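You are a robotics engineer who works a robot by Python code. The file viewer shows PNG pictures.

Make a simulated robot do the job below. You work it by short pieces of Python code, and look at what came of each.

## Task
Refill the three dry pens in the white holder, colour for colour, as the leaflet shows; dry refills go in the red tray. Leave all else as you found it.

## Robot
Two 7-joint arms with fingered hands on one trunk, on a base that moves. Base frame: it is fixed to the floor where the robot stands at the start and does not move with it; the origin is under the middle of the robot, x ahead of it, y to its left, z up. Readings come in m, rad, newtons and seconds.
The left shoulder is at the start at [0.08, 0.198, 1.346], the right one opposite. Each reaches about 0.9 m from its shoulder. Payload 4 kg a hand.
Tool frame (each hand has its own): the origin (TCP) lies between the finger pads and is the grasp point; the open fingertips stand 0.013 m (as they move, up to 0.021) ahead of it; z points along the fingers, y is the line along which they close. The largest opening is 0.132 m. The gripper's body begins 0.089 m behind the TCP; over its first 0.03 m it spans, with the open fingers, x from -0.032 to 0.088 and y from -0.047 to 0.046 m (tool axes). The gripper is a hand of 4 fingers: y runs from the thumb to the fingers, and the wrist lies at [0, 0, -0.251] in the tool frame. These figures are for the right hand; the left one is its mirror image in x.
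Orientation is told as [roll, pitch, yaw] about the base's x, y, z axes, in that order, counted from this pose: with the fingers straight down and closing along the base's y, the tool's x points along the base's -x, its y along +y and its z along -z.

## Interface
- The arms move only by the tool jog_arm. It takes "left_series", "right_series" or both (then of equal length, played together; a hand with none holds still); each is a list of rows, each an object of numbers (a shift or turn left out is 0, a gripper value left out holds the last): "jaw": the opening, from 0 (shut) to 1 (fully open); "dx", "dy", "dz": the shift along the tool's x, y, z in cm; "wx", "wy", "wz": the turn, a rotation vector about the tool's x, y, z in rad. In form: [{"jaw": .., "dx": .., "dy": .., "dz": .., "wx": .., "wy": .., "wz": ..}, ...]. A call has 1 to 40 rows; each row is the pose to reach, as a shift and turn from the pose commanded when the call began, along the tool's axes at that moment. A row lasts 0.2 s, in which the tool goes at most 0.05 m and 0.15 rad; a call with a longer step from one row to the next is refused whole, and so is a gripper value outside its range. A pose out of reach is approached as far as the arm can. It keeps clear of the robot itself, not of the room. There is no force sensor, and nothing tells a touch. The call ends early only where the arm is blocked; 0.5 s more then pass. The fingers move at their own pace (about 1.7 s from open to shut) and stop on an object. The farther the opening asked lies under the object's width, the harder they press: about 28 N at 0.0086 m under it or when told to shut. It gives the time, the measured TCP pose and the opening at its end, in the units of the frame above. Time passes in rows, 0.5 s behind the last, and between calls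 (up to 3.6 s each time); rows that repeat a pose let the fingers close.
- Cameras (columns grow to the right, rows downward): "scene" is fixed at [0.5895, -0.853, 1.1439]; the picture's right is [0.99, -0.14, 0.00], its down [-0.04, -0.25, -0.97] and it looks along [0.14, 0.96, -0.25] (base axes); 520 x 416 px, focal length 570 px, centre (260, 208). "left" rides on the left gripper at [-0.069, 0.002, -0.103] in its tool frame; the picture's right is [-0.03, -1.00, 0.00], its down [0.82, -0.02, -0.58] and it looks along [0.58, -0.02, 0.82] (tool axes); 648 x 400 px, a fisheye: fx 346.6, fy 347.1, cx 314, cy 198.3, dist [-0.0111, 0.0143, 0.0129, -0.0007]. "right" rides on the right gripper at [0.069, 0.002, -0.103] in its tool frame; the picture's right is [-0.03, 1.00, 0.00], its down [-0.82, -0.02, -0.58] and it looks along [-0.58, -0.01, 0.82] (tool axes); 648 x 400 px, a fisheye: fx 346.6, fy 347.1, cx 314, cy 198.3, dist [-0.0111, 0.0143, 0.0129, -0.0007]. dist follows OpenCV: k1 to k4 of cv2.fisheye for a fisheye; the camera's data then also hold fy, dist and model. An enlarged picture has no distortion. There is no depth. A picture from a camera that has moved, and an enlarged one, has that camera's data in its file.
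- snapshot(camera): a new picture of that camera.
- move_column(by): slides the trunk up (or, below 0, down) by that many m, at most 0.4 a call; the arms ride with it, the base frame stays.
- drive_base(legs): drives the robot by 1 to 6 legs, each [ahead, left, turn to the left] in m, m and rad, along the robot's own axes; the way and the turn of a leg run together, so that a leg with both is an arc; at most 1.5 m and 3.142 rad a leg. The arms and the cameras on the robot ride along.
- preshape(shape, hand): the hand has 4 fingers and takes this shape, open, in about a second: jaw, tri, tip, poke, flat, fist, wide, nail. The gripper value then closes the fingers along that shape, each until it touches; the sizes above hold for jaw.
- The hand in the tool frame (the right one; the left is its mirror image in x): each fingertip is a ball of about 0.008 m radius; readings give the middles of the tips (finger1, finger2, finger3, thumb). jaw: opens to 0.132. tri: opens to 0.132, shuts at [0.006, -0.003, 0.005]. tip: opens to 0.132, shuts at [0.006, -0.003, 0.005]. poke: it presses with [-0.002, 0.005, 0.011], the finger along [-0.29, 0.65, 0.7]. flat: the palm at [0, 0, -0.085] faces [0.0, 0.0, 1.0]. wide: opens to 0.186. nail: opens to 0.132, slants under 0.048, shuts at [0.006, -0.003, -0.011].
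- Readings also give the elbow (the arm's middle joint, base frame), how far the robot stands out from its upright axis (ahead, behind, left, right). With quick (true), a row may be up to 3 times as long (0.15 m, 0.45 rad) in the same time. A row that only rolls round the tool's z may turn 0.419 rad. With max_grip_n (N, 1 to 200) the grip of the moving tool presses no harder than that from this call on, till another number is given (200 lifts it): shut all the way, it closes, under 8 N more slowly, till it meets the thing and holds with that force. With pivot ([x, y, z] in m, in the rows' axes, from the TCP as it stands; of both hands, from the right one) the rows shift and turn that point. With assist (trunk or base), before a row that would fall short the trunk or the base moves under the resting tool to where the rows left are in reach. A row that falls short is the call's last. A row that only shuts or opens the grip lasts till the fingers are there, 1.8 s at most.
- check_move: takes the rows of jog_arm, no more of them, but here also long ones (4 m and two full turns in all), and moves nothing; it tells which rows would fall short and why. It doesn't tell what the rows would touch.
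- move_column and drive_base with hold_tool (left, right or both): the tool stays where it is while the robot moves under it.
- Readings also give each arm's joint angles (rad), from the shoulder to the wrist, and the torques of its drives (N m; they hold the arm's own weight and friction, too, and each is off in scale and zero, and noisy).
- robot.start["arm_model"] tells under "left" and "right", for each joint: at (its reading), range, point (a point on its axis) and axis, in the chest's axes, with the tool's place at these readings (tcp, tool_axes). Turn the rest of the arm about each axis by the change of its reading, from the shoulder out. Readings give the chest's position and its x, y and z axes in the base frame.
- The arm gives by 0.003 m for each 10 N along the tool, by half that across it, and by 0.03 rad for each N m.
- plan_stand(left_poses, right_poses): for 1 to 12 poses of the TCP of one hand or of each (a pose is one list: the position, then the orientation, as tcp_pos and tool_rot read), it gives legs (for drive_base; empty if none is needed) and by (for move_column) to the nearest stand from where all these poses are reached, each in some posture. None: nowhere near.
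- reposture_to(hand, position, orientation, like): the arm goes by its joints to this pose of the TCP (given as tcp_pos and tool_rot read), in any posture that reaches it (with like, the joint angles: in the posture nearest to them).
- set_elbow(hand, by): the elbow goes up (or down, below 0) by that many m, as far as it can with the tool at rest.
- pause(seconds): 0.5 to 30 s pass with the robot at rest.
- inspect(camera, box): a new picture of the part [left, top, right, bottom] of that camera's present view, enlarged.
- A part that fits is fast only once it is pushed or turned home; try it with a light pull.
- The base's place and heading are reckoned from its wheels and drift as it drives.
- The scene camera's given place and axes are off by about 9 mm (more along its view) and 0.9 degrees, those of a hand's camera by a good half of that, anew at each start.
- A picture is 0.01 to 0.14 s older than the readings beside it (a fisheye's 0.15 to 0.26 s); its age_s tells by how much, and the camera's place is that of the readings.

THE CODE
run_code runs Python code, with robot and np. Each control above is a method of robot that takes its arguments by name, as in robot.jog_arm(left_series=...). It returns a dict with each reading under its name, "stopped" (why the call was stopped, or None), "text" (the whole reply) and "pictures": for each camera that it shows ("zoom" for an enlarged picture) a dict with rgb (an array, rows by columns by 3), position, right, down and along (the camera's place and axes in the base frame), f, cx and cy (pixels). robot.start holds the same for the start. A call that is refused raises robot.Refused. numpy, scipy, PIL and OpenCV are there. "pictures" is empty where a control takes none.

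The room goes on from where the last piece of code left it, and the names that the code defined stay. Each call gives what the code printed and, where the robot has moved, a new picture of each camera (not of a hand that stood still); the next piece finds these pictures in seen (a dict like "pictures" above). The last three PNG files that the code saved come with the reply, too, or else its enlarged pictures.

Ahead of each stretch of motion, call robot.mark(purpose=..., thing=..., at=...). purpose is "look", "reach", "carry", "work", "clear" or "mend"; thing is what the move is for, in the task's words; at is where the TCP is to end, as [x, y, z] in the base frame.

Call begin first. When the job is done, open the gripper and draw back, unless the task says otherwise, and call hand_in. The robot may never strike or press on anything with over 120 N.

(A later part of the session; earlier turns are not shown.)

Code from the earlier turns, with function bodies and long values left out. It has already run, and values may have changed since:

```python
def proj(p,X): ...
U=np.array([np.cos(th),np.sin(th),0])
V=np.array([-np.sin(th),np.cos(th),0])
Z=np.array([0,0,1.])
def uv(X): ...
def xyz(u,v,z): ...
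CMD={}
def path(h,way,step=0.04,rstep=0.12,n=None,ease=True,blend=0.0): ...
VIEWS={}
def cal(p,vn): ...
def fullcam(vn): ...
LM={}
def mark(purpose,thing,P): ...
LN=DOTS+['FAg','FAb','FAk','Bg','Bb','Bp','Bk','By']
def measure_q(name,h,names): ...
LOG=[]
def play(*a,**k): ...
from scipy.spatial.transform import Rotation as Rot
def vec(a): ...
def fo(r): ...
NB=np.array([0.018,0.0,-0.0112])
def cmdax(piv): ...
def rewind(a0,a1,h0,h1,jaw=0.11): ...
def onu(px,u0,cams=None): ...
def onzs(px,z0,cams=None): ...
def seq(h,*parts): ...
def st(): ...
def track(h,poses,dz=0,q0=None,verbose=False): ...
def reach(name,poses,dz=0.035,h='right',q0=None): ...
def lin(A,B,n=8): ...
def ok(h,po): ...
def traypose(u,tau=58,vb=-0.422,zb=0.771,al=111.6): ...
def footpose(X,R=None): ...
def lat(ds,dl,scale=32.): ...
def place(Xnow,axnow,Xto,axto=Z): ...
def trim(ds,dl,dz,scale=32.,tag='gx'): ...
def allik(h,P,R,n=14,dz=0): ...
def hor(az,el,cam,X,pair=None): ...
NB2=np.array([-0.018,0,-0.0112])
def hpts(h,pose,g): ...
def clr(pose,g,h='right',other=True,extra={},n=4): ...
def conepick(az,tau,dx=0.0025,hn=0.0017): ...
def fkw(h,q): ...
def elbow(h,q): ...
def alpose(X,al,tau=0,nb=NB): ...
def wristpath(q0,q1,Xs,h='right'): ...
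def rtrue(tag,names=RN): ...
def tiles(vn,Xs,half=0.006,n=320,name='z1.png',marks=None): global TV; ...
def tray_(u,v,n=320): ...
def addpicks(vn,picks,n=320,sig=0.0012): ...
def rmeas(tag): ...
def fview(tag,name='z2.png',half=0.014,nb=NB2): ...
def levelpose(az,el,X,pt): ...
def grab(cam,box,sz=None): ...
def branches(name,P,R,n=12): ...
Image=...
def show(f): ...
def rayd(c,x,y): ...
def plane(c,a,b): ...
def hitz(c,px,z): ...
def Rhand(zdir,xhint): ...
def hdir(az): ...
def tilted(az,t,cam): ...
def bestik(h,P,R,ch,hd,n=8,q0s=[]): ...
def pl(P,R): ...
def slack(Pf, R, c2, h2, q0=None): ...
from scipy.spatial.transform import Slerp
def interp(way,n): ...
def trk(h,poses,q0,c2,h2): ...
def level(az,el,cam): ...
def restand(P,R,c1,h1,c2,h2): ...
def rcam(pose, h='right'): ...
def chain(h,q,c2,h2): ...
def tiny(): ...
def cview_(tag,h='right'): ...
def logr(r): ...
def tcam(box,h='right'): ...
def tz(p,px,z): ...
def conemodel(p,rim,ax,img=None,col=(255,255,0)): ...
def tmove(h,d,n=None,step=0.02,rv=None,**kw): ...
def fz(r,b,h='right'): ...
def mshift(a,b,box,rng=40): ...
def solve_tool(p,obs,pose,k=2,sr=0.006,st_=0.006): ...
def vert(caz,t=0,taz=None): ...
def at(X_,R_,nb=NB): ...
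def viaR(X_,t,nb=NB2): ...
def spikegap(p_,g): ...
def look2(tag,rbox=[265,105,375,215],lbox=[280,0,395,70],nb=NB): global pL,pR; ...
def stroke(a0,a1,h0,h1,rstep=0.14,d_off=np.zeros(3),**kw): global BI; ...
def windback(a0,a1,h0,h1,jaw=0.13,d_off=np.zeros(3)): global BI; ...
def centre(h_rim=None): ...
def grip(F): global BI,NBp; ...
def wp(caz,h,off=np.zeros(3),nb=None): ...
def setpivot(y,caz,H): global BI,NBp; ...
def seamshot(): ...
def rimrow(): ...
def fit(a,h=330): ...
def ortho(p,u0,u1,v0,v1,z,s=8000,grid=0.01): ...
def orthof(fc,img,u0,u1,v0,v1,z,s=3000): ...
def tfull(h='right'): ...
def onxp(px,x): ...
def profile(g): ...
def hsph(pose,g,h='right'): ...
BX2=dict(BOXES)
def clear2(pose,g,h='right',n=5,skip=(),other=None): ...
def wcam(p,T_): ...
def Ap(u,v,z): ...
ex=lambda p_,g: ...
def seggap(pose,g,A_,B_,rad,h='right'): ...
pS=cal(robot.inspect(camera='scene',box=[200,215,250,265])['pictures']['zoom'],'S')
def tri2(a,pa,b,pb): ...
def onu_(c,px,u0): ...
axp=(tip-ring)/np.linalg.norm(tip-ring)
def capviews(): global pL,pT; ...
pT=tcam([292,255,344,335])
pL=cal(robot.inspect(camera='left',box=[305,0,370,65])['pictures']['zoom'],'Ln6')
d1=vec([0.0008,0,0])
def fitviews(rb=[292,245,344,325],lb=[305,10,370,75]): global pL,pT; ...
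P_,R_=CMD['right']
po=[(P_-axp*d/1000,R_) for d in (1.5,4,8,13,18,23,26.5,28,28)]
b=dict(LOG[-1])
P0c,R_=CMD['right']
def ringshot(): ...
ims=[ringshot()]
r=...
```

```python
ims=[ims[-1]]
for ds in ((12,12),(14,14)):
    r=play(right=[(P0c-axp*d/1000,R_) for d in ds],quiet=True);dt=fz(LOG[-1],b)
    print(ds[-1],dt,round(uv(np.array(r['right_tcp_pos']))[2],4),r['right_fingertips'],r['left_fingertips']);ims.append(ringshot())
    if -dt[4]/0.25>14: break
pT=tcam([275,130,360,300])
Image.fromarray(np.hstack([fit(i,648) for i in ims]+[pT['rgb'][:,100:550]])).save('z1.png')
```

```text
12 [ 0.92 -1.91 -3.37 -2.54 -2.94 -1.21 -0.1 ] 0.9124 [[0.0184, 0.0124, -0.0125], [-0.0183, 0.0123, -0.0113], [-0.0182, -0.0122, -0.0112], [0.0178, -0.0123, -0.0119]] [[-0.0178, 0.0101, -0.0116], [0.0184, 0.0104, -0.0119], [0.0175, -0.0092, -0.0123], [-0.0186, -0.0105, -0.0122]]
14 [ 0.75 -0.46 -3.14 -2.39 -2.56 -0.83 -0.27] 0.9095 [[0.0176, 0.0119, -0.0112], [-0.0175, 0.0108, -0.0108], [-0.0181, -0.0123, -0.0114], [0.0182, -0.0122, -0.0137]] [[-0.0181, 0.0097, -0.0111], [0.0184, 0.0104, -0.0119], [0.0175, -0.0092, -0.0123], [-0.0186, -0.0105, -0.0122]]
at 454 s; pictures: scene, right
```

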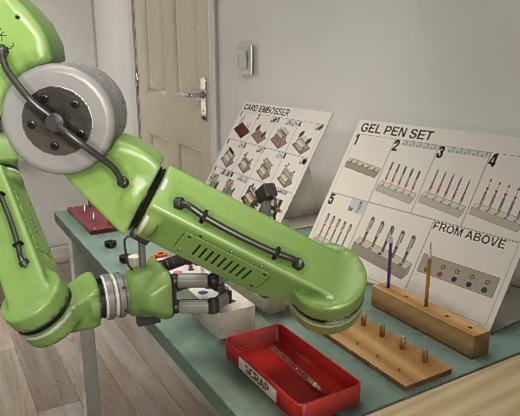

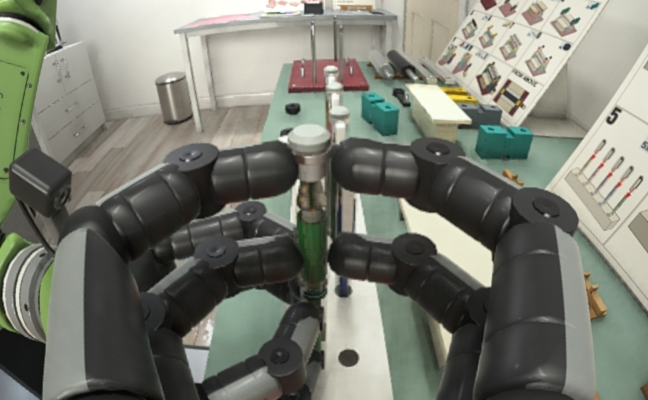

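```python
bl_=robot.inspect(camera='left',box=[160,40,225,230])['pictures']['zoom']['rgb']
Image.fromarray(np.hstack([fit(i,648) for i in ims]+[pT['rgb'][:,100:550]])).save('z2.png')
print([i.shape for i in ims])
```

```text
[(480, 390, 3), (480, 390, 3), (480, 390, 3)]
at 454 s; pictures: none, as the robot has not moved
```

View /workdir/runs/start0/z2.png

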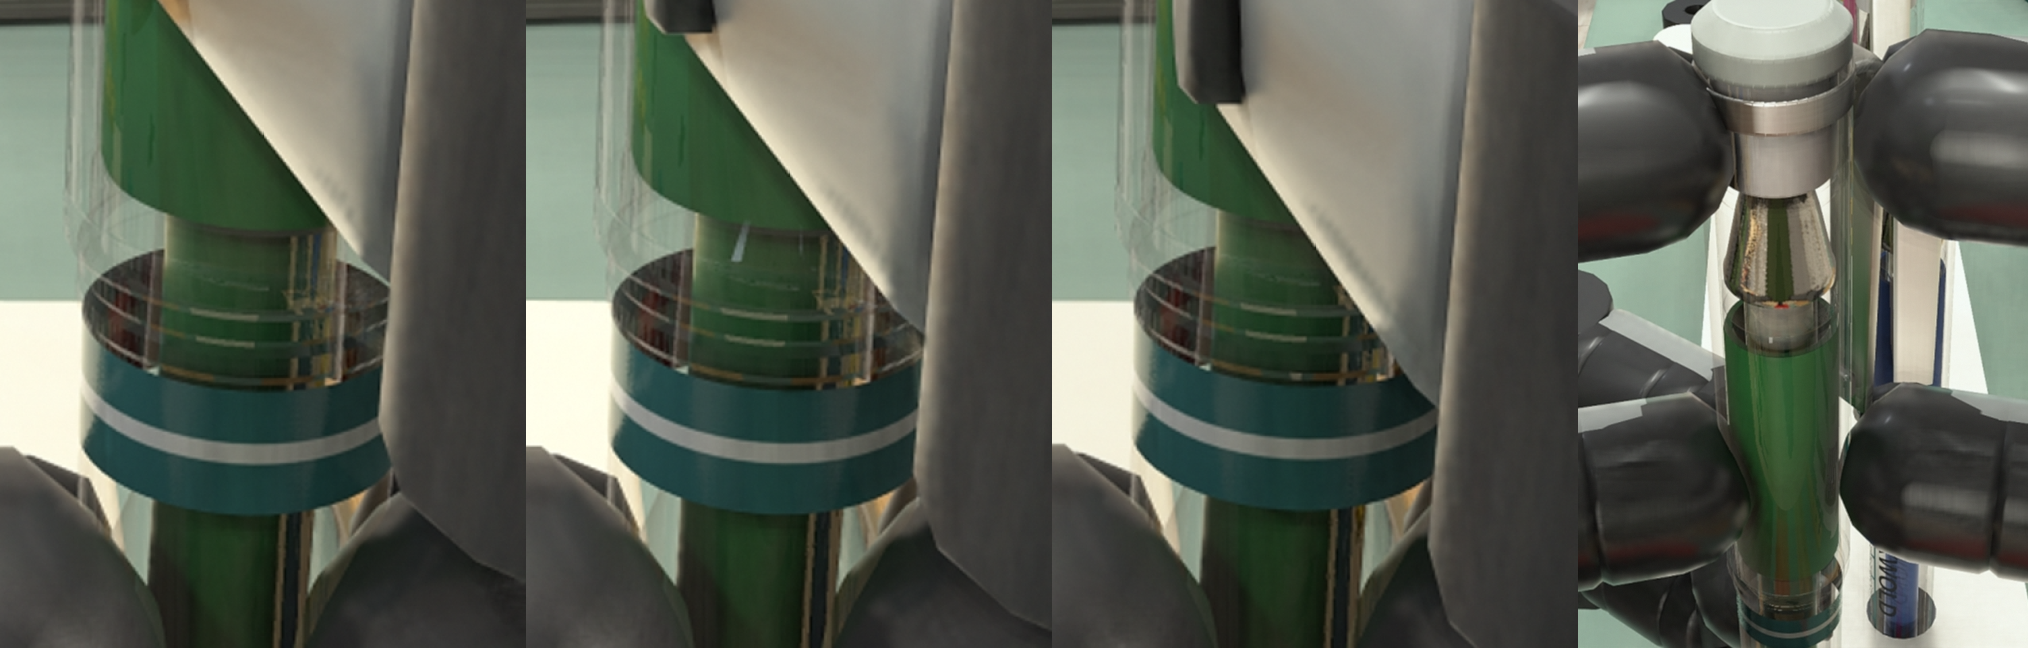

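```python
print(tz(pT,(100+205,197),-0.0142)*1000,tz(pT,(100+205,305),-0.0142)*1000)
pSb=cal(robot.inspect(camera='scene',box=[200,215,250,265])['pictures']['zoom'],'S')
ims=[ims[-1]]
for ds in ((11.5,9,9),(6.5,6.5)):
    r=play(right=[(P0c-axp*d/1000,R_) for d in ds],quiet=True);dt=fz(LOG[-1],b)
    print(ds[-1],dt,round(uv(np.array(r['right_tcp_pos']))[2],4),r['left_fingertips']);ims.append(ringshot())
Image.fromarray(np.hstack(ims)).save('z1.png')
```

```text
[ 14.5441  -1.1163 -14.2   ] [  4.0439  -1.3428 -14.2   ]
9 [ 0.03  1.76  0.18 -0.36  0.64  0.02 -0.13] 0.9094 [[-0.0182, 0.01, -0.0123], [0.0184, 0.0104, -0.0119], [0.0175, -0.0092, -0.0123], [-0.0186, -0.0105, -0.0122]]
6.5 [-0.27  2.98  1.85  0.49  1.84  0.85 -0.11] 0.9107 [[-0.0182, 0.01, -0.0123], [0.0184, 0.0104, -0.0119], [0.0175, -0.0092, -0.0123], [-0.0186, -0.0105, -0.0122]]
at 455 s; pictures: scene, right, left, z1.png
```

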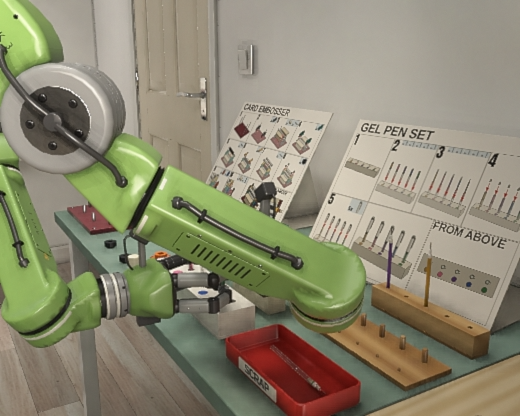

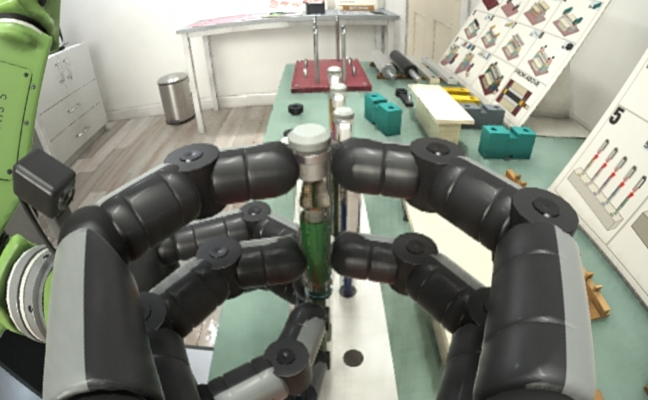

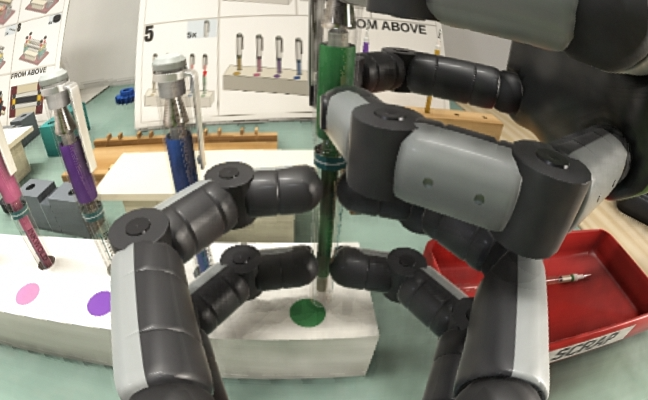

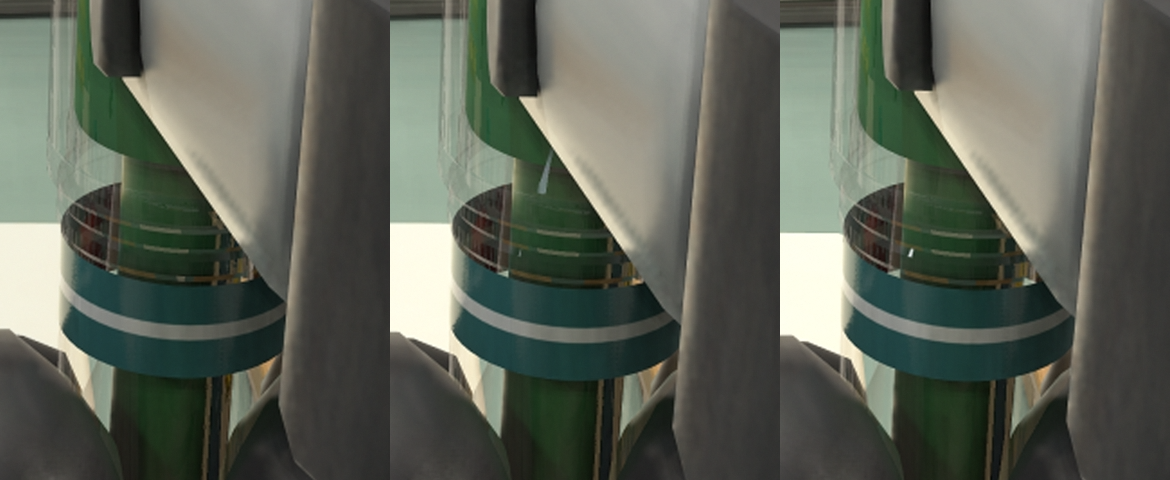

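```python
LW2=CMD['left'];LW2true=VIEWS['Ln6']['fit']
Pn=P0c-axp*0.0095
r=play(right=[(Pn,R_)]*2,quiet=True)
mark('clear','green pen barrel',LW2[0]-U*0.07)
r=play(left=[LW2],ljaw=0.2,quiet=True)
LBK=(LW2[0]-U*0.07,LW2[1])
pol=path('left',[LBK],n=7)
foot=xyz(0.5672,-0.3302,0.8006);hole=LM['holeg'].copy();print(uv(hole))
dR=Rot.align_vectors([Z],[axp])[0].as_matrix()
ft=Pn+ (foot-(xyz(0.5682,-0.3293,0.9105)+R_[:,2]*0.0095))   # foot in commanded coordinates
FOOT_T=R_.T@(ft-Pn);print('foot in tool',FOOT_T*1000)
tg=at(ft+(hole-foot)*np.array([1,1,0])+Z*0.004,dR@R_,FOOT_T)
por=[(Pn,R_)]*3+path('right',[(Pn+Z*0.004,R_),tg],n=6,blend=1.0)
mark('carry','green pen',tg[0]-Z*0.038)
r=play(left=pol+[pol[-1]]*3,right=por+[por[-1]])
def holeviews(tag,X_):
    global pT,pL
    measure_q(tag,'left',LN);VIEWS[tag]['use']=False;print('left true',uv(VIEWS[tag]['fit'][0]))
    q=proj(fullcam(tag),X_);pL=cal(robot.inspect(camera='left',box=[int(q[0])-20,int(q[1])-26,int(q[0])+20,int(q[1])+14])['pictures']['zoom'],tag)
    pT=tcam([290,280,345,395]);Image.fromarray(np.hstack([pT['rgb'][:,100:550],pL['rgb']])).save('z1.png')
holeviews('Ln7',hole)
```

```text
[ 0.5856 -0.3228  0.8006]
foot in tool [-109.8878    2.1105   -9.3224]
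left t 459.7 uvz [ 0.5054 -0.3287  0.8417] err mm(uvz) [ 1.5  6.4 -3.1] rot err [ 0.004 -0.002  0.003] gap 0.0262
  tips [[-0.0181, 0.021, -0.0112], [0.0185, 0.0211, -0.0098], [0.0175, -0.0207, -0.011], [-0.0192, -0.0212, -0.0103]] 
  q [-1.658, -0.016, 0.272, 0.578, 0.963, 1.953, 0.117] chest [0.2721, -0.1432, 1.3964]
right t 459.7 uvz [ 0.5857 -0.313   0.9135] err mm(uvz) [-2.4  3.8  1. ] rot err [-0.002 -0.009 -0.001] gap 0.0096
  tips [[0.0176, 0.0119, -0.0112], [-0.0172, 0.0117, -0.0095], [-0.0182, -0.011, -0.013], [0.0182, -0.0122, -0.0137]] 
  q [0.38, -0.122, 0.588, 0.593, 2.323, -2.47, 0.414] chest [0.2721, -0.1432, 1.3964]
left true [ 0.5063 -0.3289  0.8432]
at 460 s; pictures: scene, right, left, z1.png
```

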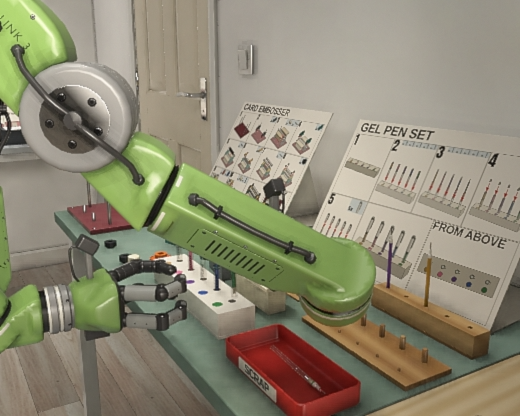

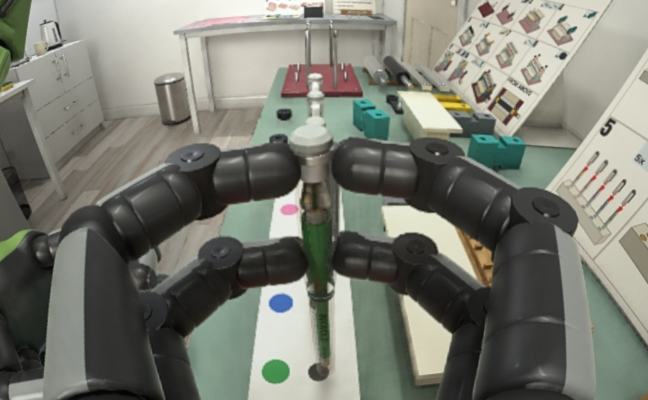

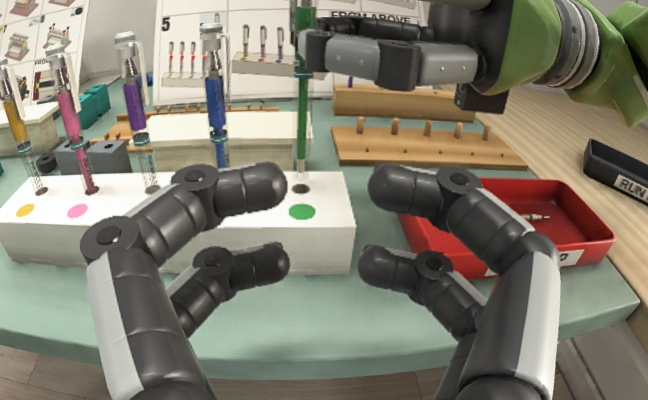

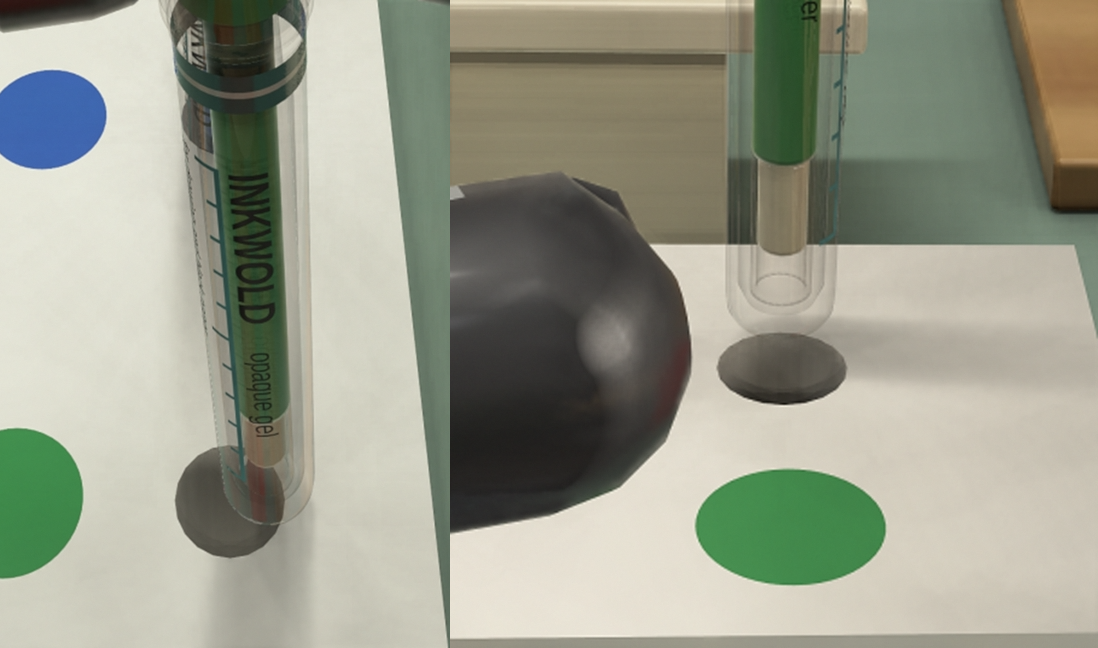

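```python
pU=tcam([270,110,365,400])
obs=[(LM['dotb'],(2*150,2*119),0.5),(LM['holeg'],(2*330,2*502),0.4)]
Tt=solve_tool(pT,obs,(CMD['right'][0]+vec([-0.001,0.004,0.001]),CMD['right'][1]),sr=0.003,st_=0.003);w=wcam(pT,Tt)
pL3=cal(robot.inspect(camera='left',box=[255,0,350,200])['pictures']['zoom'],'Ln7')
print('foot',tri2(w,(368,478),pL,(331,290)));print('ring',tz(pT,(341,60),-0.0095)*1000,uv(Tt[0]+Tt[1]@tz(pT,(341,60),-0.0095)))
ftt=tri2(w,(368,478),pL,(331,290))[0];print(uv(ftt))
Image.fromarray(np.hstack([pU['rgb'][:,150:500],pL3['rgb'][:,150:500]])).save('z1.png')
```

```text
shift uvz [-0.   0.3 -1.1] rot [ 0.0003 -0.0002 -0.0001] res [0.2  0.12]
foot (array([ 0.6673, -0.0832,  0.8063]), np.float64(0.48))
ring [-40.2912   1.2109  -9.5   ] [ 0.5879 -0.322   0.8721]
[ 0.5897 -0.3231  0.8063]
at 460 s; pictures: z1.png
```

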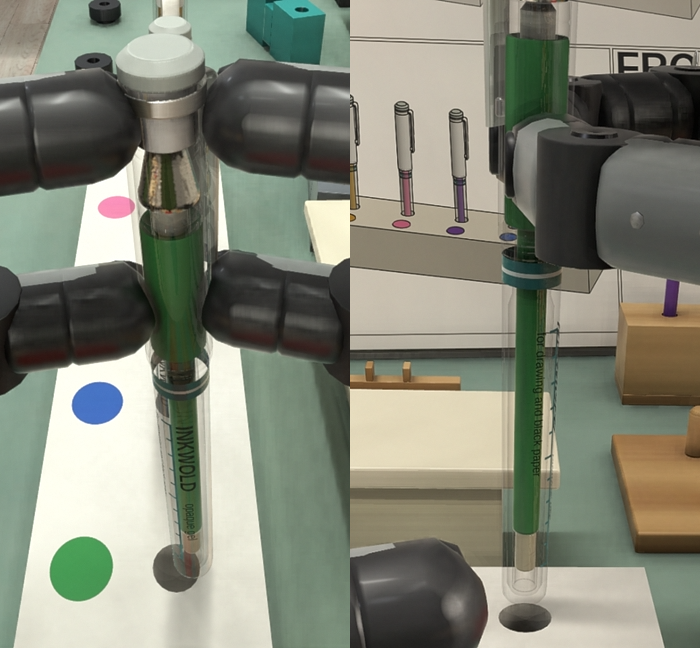

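```python
stp=onu_(pL3,(538-350+150,38),0.587);fl=onu_(pL3,(525-350+150,585),0.5897);print(uv(stp),uv(fl))
topc=Tt[0]+Tt[1]@tz(pU,(310,50),-0.0095);print('top',uv(topc))
axn=vec([(uv(topc)[0]-uv(ftt)[0])/(topc[2]-ftt[2]),(uv(stp)[1]-uv(fl)[1])/(stp[2]-fl[2]),1.0]);axn/=np.linalg.norm(axn);print(uv(axn))
P_,R_=CMD['right'];FOOT_T=Tt[1].T@(ftt-Tt[0]);f0=P_+R_@FOOT_T
R2=Rot.align_vectors([Z],[axn])[0].as_matrix()@R_;dl=(hole-ftt)*np.array([1,1,0])
po=[at(f0+dl*f-Z*g/1000,Slerp([0,1],Rot.from_matrix([R_,R2]))(f).as_matrix(),FOOT_T) for f,g in ((0.4,0),(0.8,0),(1,0.5),(1,2),(1,4.5),(1,6),(1,6))]
b=dict(LOG[-1]);r=play(right=po);print(fz(LOG[-1],b))
holeviews('Ln7',hole)
```

```text
[ 0.587  -0.3231  0.9117] [ 0.5897 -0.323   0.8065]
top [ 0.5861 -0.322   0.9402]
[-0.027  -0.001   0.9996]
right t 461.3 uvz [ 0.5843 -0.3133  0.9077] err mm(uvz) [-2.5  3.1  1.2] rot err [-0.    -0.013 -0.002] gap 0.0095
  tips [[0.0176, 0.0119, -0.0112], [-0.0172, 0.0117, -0.0095], [-0.0176, -0.0115, -0.0123], [0.0182, -0.0122, -0.0137]] 
  q [0.382, -0.103, 0.567, 0.576, 2.309, -2.463, 0.41] chest [0.272, -0.1432, 1.3964]
[-0.09  0.32 -0.01 -0.42  0.08  0.04 -0.02]
left true [ 0.5063 -0.3291  0.8432]
at 461 s; pictures: scene, right, z1.png
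```

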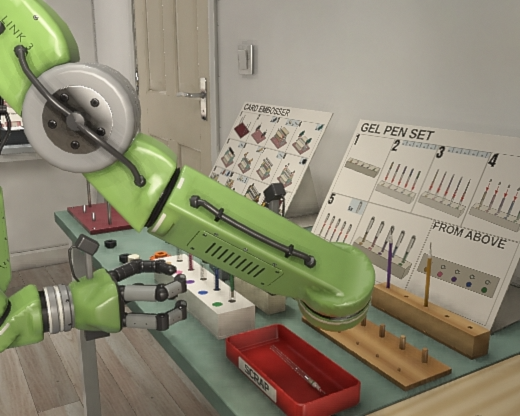

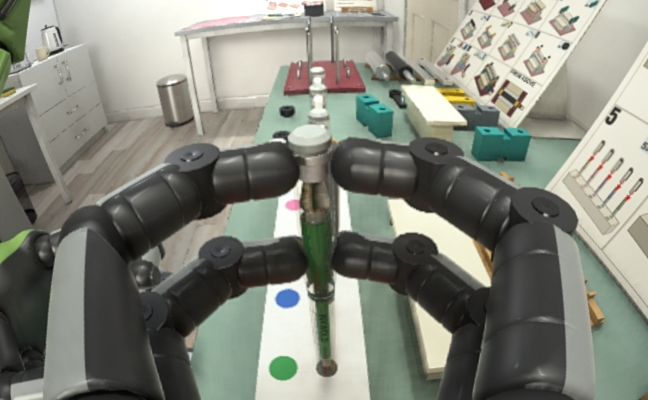

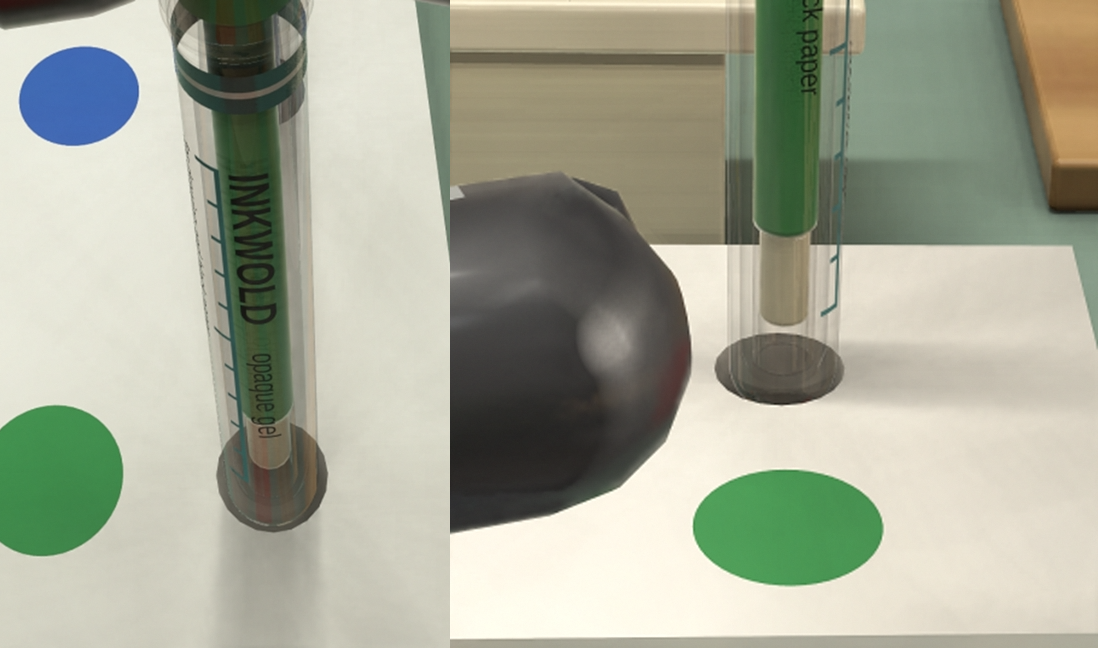

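```python
P_,R_=CMD['right'];d1=vec([0.0003,0.0002,0])
po=[(P_+d1-Z*d/1000,R_) for d in (2,6,12,18,24,28,30.5,30.5)]
r=play(right=po);dt=fz(LOG[-1],b);print(dt)
assert abs(dt[4])<1.5
mark('clear','green pen',po[-1][0]-V*0.03+Z*0.03)
r=play(right=[po[-1]],rjaw=0.17,quiet=True)
pU=tcam([270,110,365,400]);pL3=cal(robot.inspect(camera='left',box=[190,10,350,210])['pictures']['zoom'],'Ln7')
Image.fromarray(np.hstack([pU['rgb'][:,150:500],pL3['rgb']])).save('z1.png')
```

```text
right t 463.0 uvz [ 0.5835 -0.3135  0.8775] err mm(uvz) [-3.6  2.7  1.5] rot err [-0.    -0.011 -0.003] gap 0.0095
  tips [[0.0176, 0.0119, -0.0112], [-0.0172, 0.0117, -0.0095], [-0.0176, -0.0115, -0.0123], [0.0182, -0.0122, -0.0137]] 
  q [0.386, 0.049, 0.393, 0.482, 2.232, -2.414, 0.255] chest [0.2722, -0.1432, 1.3963]
[ 0.42  0.65 -0.38 -0.09  0.01 -0.19  0.01]
at 465 s; pictures: scene, right, z1.png
```

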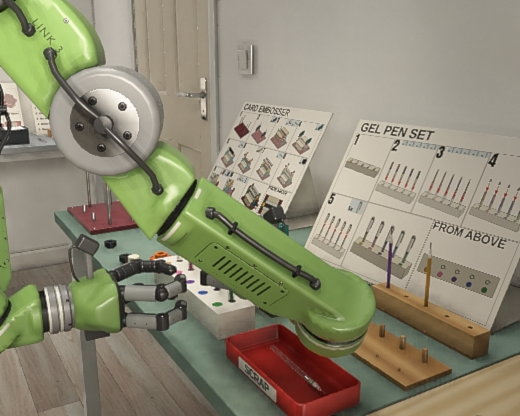

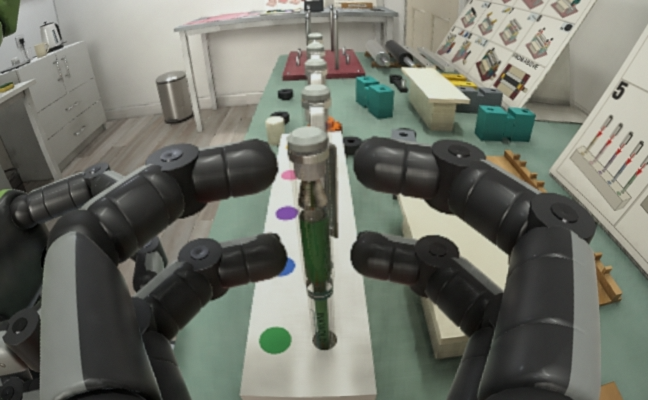

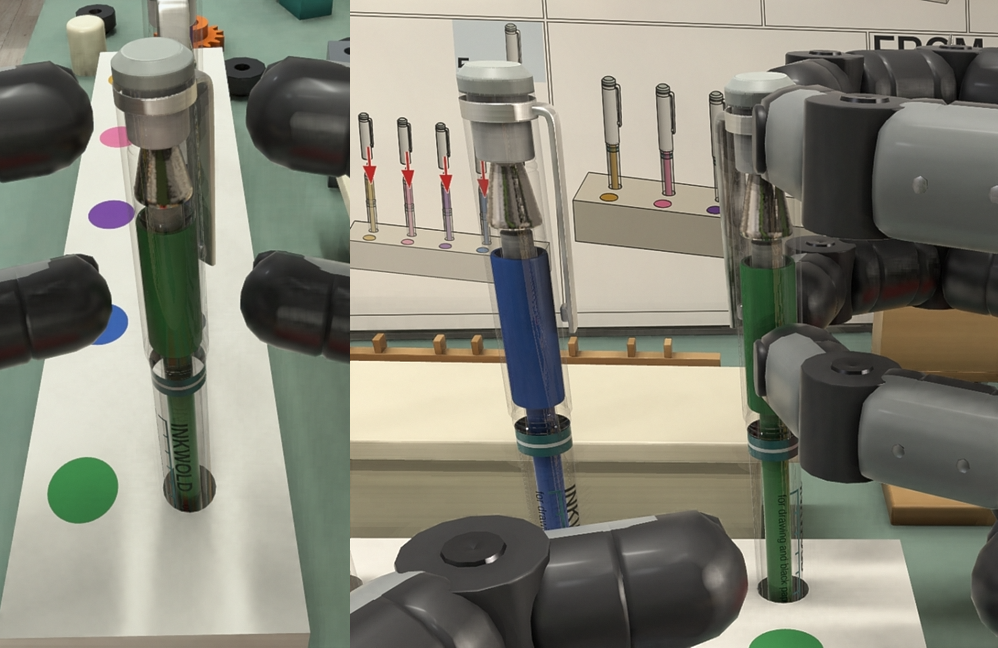

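```python
BX2['green']=([0.577,-0.329,0.8],[0.594,-0.313,0.903])
P_,R_=CMD['right'];BI=vec([-0.002,0.003,0.0])
GT=xyz(0.584,-0.321,0.903)
hv=at(GT+Z*0.022-BI,vert(160),NB)
sl_=Slerp([0,1],Rot.from_matrix([R_,hv[1]]))
way=[(P_-V*0.02+Z*0.012,R_),at(xyz(0.586,-0.36,0.935)-BI,sl_(0.3).as_matrix(),NB2),at(xyz(0.60,-0.345,0.945)-BI,sl_(0.7).as_matrix(),NB2),hv]
po=path('right',way,step=0.03,rstep=0.135,blend=1.0)
oth=(VIEWS['Ln7']['fit'],26,'left')
print(len(po),[min(clear2((p_[0]+BI,p_[1]),22,other=oth).items(),key=lambda x:x[1]) for p_ in po])
ch,hd,qs=st();Q,E=trk('right',po,qs['right'],ch,hd);print(Q[::3].round(2),Q[-1].round(2),E.max());tiny()
```

```text
19 [('green', 2.3), ('green', 4.2), ('green', 8.2), ('green', 12.7), ('green', 14.9), ('green', 22.9), ('green', 31.8), ('green', 36.0), ('green', 36.7), ('green', 37.5), ('green', 38.5), ('green', 39.5), ('green', 38.3), ('green', 35.4), ('green', 30.6), ('green', 23.7), ('green', 18.9), ('green', 16.3), ('green', 15.4)]
[[ 0.4   0.1   0.36  0.44  2.23 -2.43  0.26]
 [ 0.42 -0.06  0.62  0.55  2.25 -2.59  0.44]
 [ 0.33 -0.27  0.95  0.75  2.2  -2.77  0.58]
 [ 0.18 -0.33  0.98  1.01  1.99 -2.8   0.54]
 [-0.01 -0.34  0.88  1.3   1.7  -2.8   0.47]
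 [-0.23 -0.25  0.62  1.58  1.26 -2.67  0.24]
 [-0.32 -0.21  0.51  1.67  1.04 -2.57  0.12]] [-0.32 -0.21  0.51  1.67  1.04 -2.57  0.12] 3.1614044820220744e-06
at 465 s; pictures: z0.png
```

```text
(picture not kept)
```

```python
s=ok('right',po)
mark('reach','green pen',hv[0]-Z*0.02)
r=play(right=po+[po[-1]])
def topviews(tag,X_,half=0.02,lw=30,sw=22):
    global pT,pL,pS
    measure_q(tag,'left',LN);VIEWS[tag]['use']=False
    q=proj(fullcam(tag),X_);x0,y0=int(q[0])-lw,max(0,int(q[1])-lw);pL=cal(robot.inspect(camera='left',box=[x0,y0,x0+2*lw,y0+2*lw])['pictures']['zoom'],tag)
    q=proj(fullcam('S'),X_);pS=cal(robot.inspect(camera='scene',box=[int(q[0])-sw,int(q[1])-sw,int(q[0])+sw,int(q[1])+sw])['pictures']['zoom'],'S')
    pT=tcam([255,80,385,210]);Image.fromarray(np.hstack([pT['rgb'],pL['rgb'],np.pad(pS['rgb'],((0,232),(0,0),(0,0)))])).save('z1.png')
topviews('Ln8',GT)
```

```text
right t 468.7 uvz [ 0.5989 -0.3262  0.9141] err mm(uvz) [-4.   4.   0.3] rot err [-0.004 -0.012 -0.006] gap 0.0224
  tips [[0.0185, 0.0191, -0.0106], [-0.0177, 0.0203, -0.0109], [-0.0177, -0.0193, -0.0108], [0.0176, -0.0188, -0.0114]] 
  q [-0.344, -0.379, 0.787, 1.478, 0.899, -2.4, 0.014] chest [0.2724, -0.143, 1.4021]
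at 469 s; pictures: scene, right, z1.png
```

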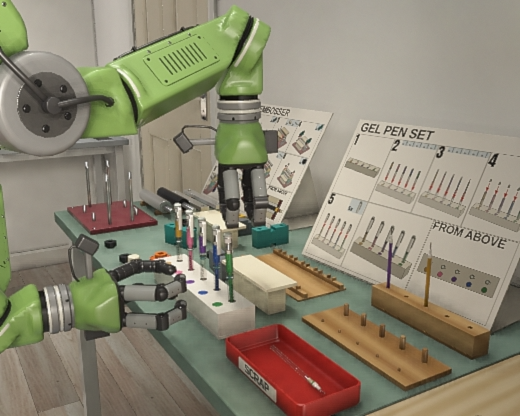

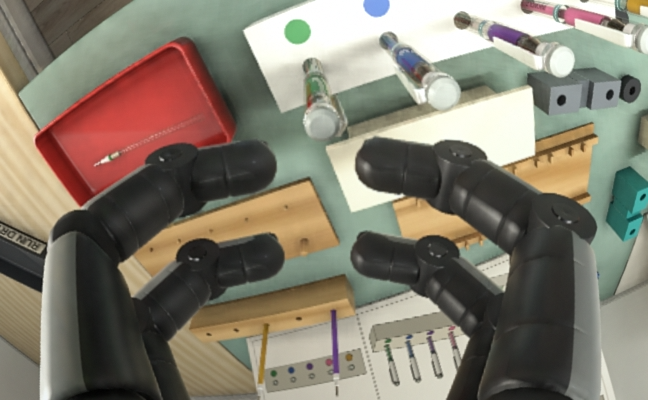

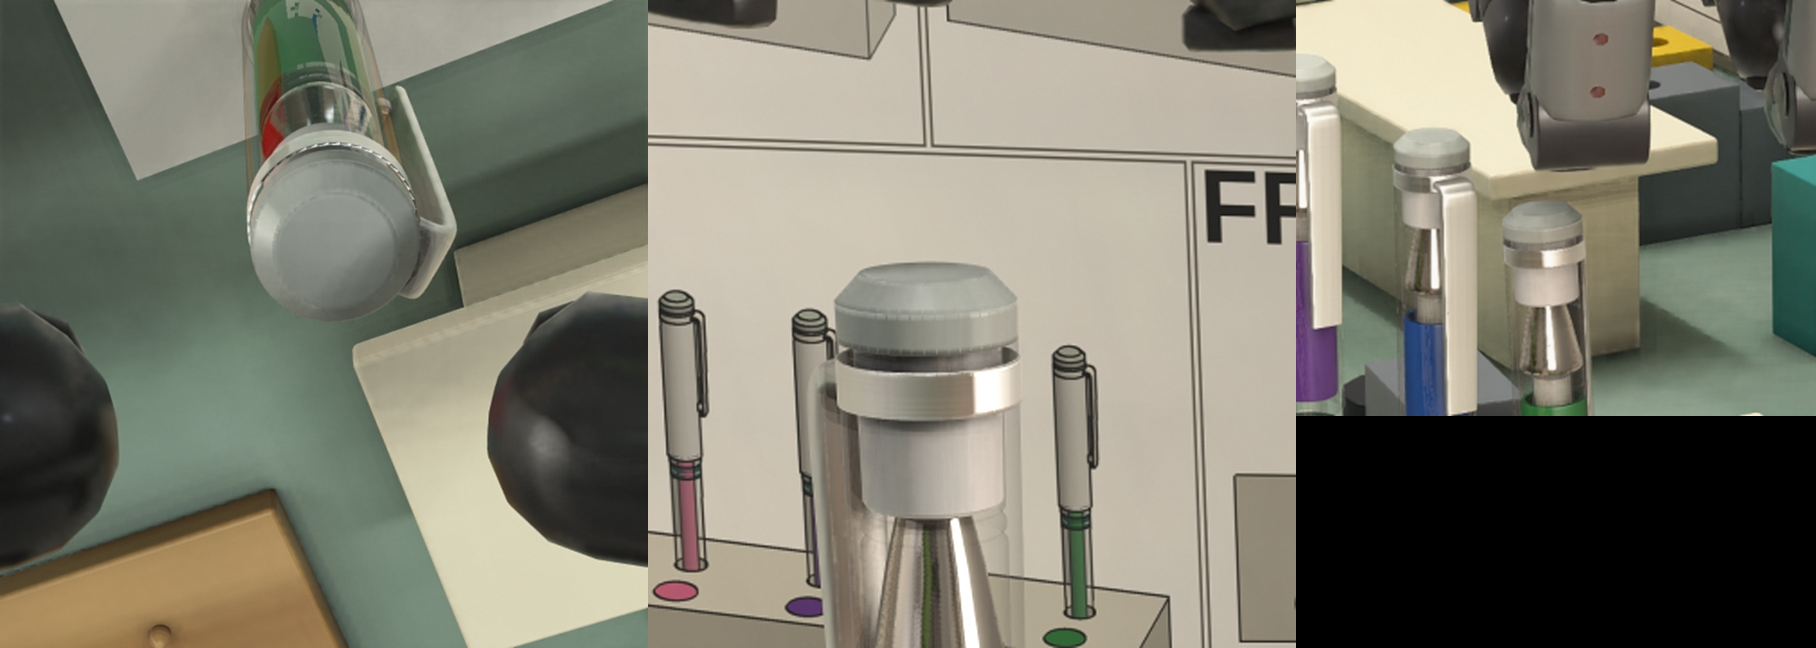

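```python
GT,e=tri2(pL,(276,272),pS,(247,209));print(uv(GT),e)
zt_=np.array([0,0,0.0]);
for z_ in (0.009,0.011,0.013): print(z_,tz(pT,(335,250),z_)*1000,'dia',np.linalg.norm(tz(pT,(249,235),z_+0.003)-tz(pT,(419,232),z_+0.003))*1000)
nb_=onu_(pL,(1240-648,50),uv(GT)[0]-0.005);print('nail bottom',uv(nb_))
rel=tz(pT,(335,250),0.011)
P_,R_=CMD['right'];GTc=P_+R_@rel;print('top in cmd frame',uv(GTc),'bias',(uv(GT)-uv(GTc))*1000)
po=path('right',[at(GTc+Z*0.014,vert(190),NB),at(GTc+Z*0.0036,vert(205),NB)],step=0.006,rstep=0.13,blend=0.7)
r=play(right=po+[po[-1]],rjaw=0.15)
topviews('Ln8',GT)
```

```text
[ 0.583  -0.3174  0.9038] 0.7
0.009 [21.5015  2.3437  9.    ] dia 12.129057787888076
0.011 [20.6332  2.3807 11.    ] dia 12.349302249685563
0.013 [19.765   2.4178 13.    ] dia 12.569546711483051
nail bottom [ 0.578  -0.3366  0.9173]
top in cmd frame [ 0.5843 -0.3209  0.9028] bias [-1.3063  3.471   0.9658]
right t 470.7 uvz [ 0.597  -0.3095  0.8951] err mm(uvz) [-3.7  3.8 -0.1] rot err [-0.002 -0.009 -0.001] gap 0.0193
  tips [[0.0177, 0.0173, -0.0115], [-0.018, 0.018, -0.0115], [-0.018, -0.0177, -0.0116], [0.0183, -0.0175, -0.0115]] 
  q [-0.391, -0.298, 0.634, 1.524, 0.867, -2.351, -0.761] chest [0.2725, -0.143, 1.4021]
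at 471 s; pictures: scene, right, z1.png
```

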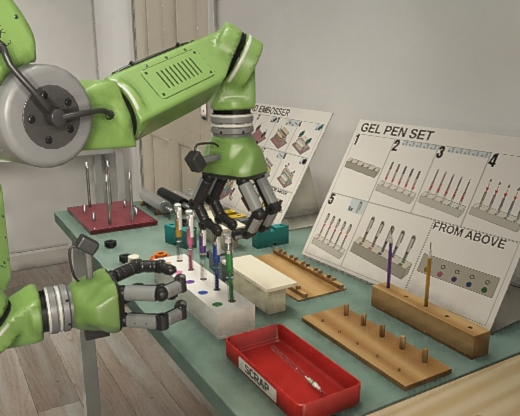

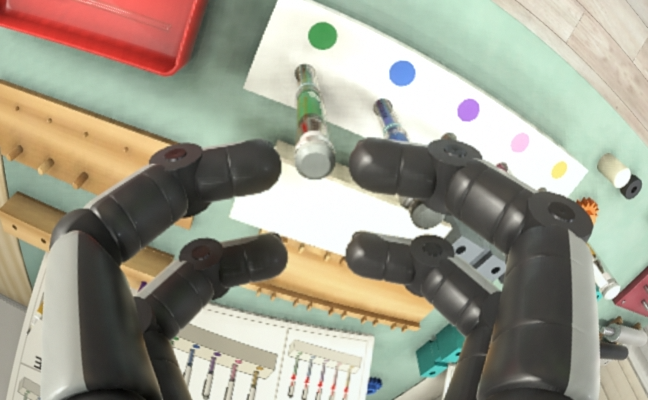

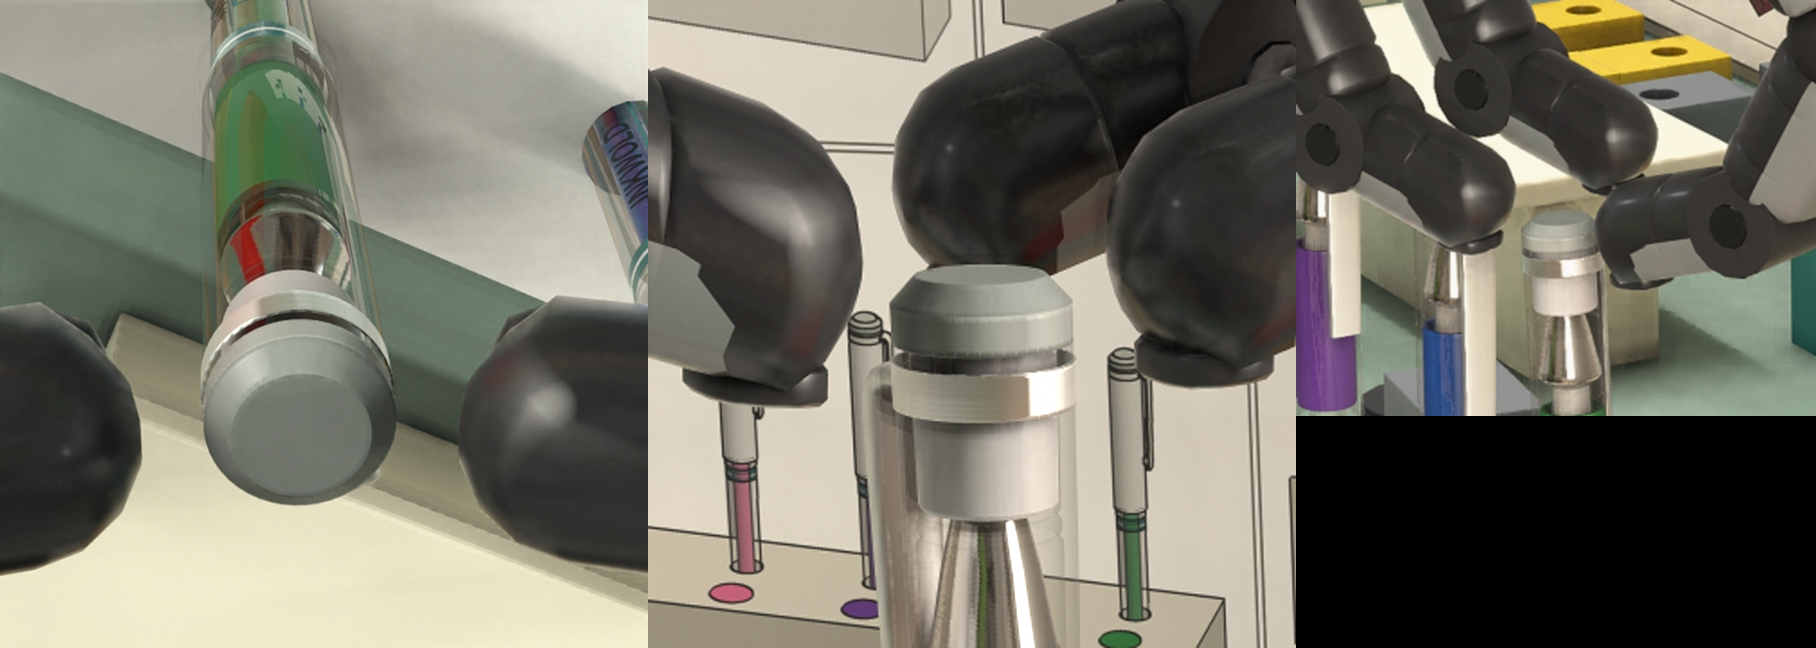

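```python
t=grip(6)
piv=NB+np.array([0,0.5*(t[0,1]+t[3,1]),0]);P_,R_=CMD['right'];X0=P_+R_@piv
dl=(LM['holeg']-GT)*np.array([1,1,0])
n=17;w_=np.r_[0.5,np.ones(n-2),0.5];s_=np.cumsum(w_)/w_.sum()
po=[at(X0+dl*t_,vert(205-128*t_),piv) for t_ in s_]
mark('work','green pen',po[-1][0])
r=play(right=po+[po[-1]])
pT0=tcam([255,80,385,210])
mark('clear','green pen',po[-1][0]+Z*0.02)
r=play(right=[po[-1]],rjaw=0.15,quiet=True)
topviews('Ln8',GT)
```

```text
tips [[17.7, 10.5, -10.4], [-18.5, 6.9, -10.9], [-18.3, -6.1, -11.1], [17.2, -12.2, -10.5]]
right t 476.2 uvz [ 0.5819 -0.3414  0.8967] err mm(uvz) [-2.1  3.4  1.5] rot err [-0.001 -0.012 -0.005] gap 0.002
  tips [[0.0177, 0.0105, -0.0104], [-0.0185, 0.0069, -0.0109], [-0.0183, -0.0061, -0.0111], [0.0177, -0.0109, -0.0104]] 
  q [-0.314, -0.555, 0.965, 1.379, 0.787, -2.232, 1.323] chest [0.2716, -0.1435, 1.399]
at 478 s; pictures: scene, right, z1.png
```

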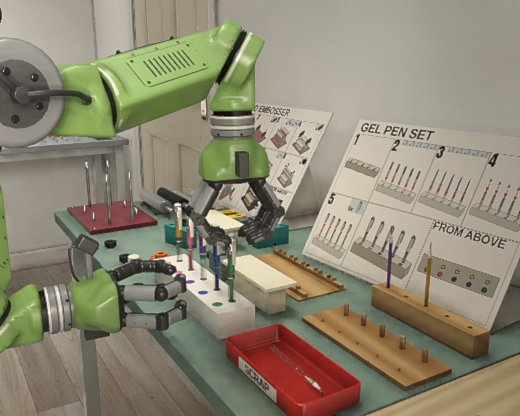

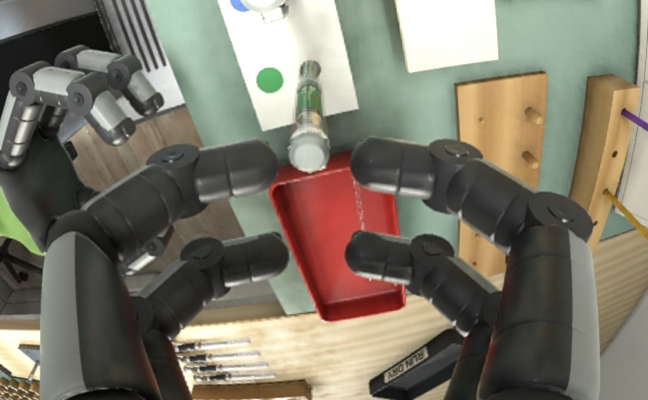

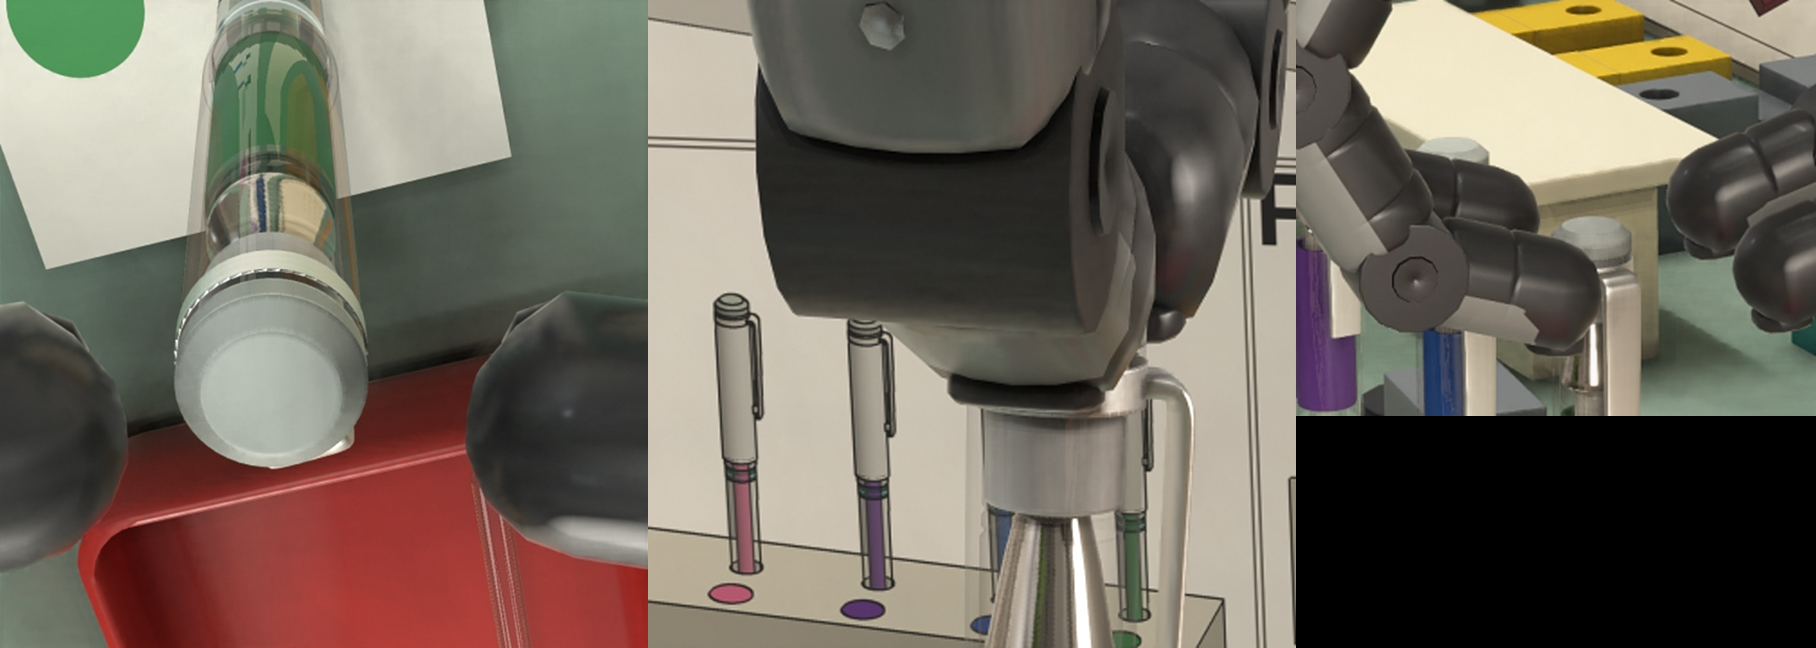

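```python
BI=vec([-0.0013,0.0033,-0.0005])
BX2['green']=([0.579,-0.335,0.8],[0.593,-0.317,0.903])
Rc6=vert(90,6,270);PT=LM['topp'].copy()
P_,R_=CMD['right'];tg=at(PT+Z*0.001-BI,Rc6,NB)
po=path('right',[(P_+Z*0.021,R_),(tg[0]+Z*0.021,Rc6),tg],step=0.022,rstep=0.12,blend=0.8)
print([round(uv(p_[0]+BI+p_[1]@NB)[2],3) for p_ in po],[round(uv(p_[0]+BI+p_[1]@NB)[1],3) for p_ in po])
mark('reach','purple pen',tg[0])
r=play(right=po+[po[-1]])
topviews('Ln8',PT)
```

```text
[np.float64(0.911), np.float64(0.922), np.float64(0.927), np.float64(0.926), np.float64(0.926), np.float64(0.925), np.float64(0.92), np.float64(0.909), np.float64(0.904)] [np.float64(-0.324), np.float64(-0.319), np.float64(-0.303), np.float64(-0.283), np.float64(-0.263), np.float64(-0.244), np.float64(-0.228), np.float64(-0.223), np.float64(-0.223)]
right t 479.9 uvz [ 0.5827 -0.2411  0.8953] err mm(uvz) [-4.7  4.4  0.1] rot err [-0.004 -0.009  0.001] gap 0.0193
  tips [[0.0178, 0.0181, -0.0099], [-0.0183, 0.0185, -0.01], [-0.0183, -0.0175, -0.01], [0.0185, -0.0178, -0.0104]] 
  q [-0.641, -0.344, 0.951, 1.157, 0.744, -2.3, 1.438] chest [0.2716, -0.1442, 1.3973]
at 480 s; pictures: scene, right, z1.png
```

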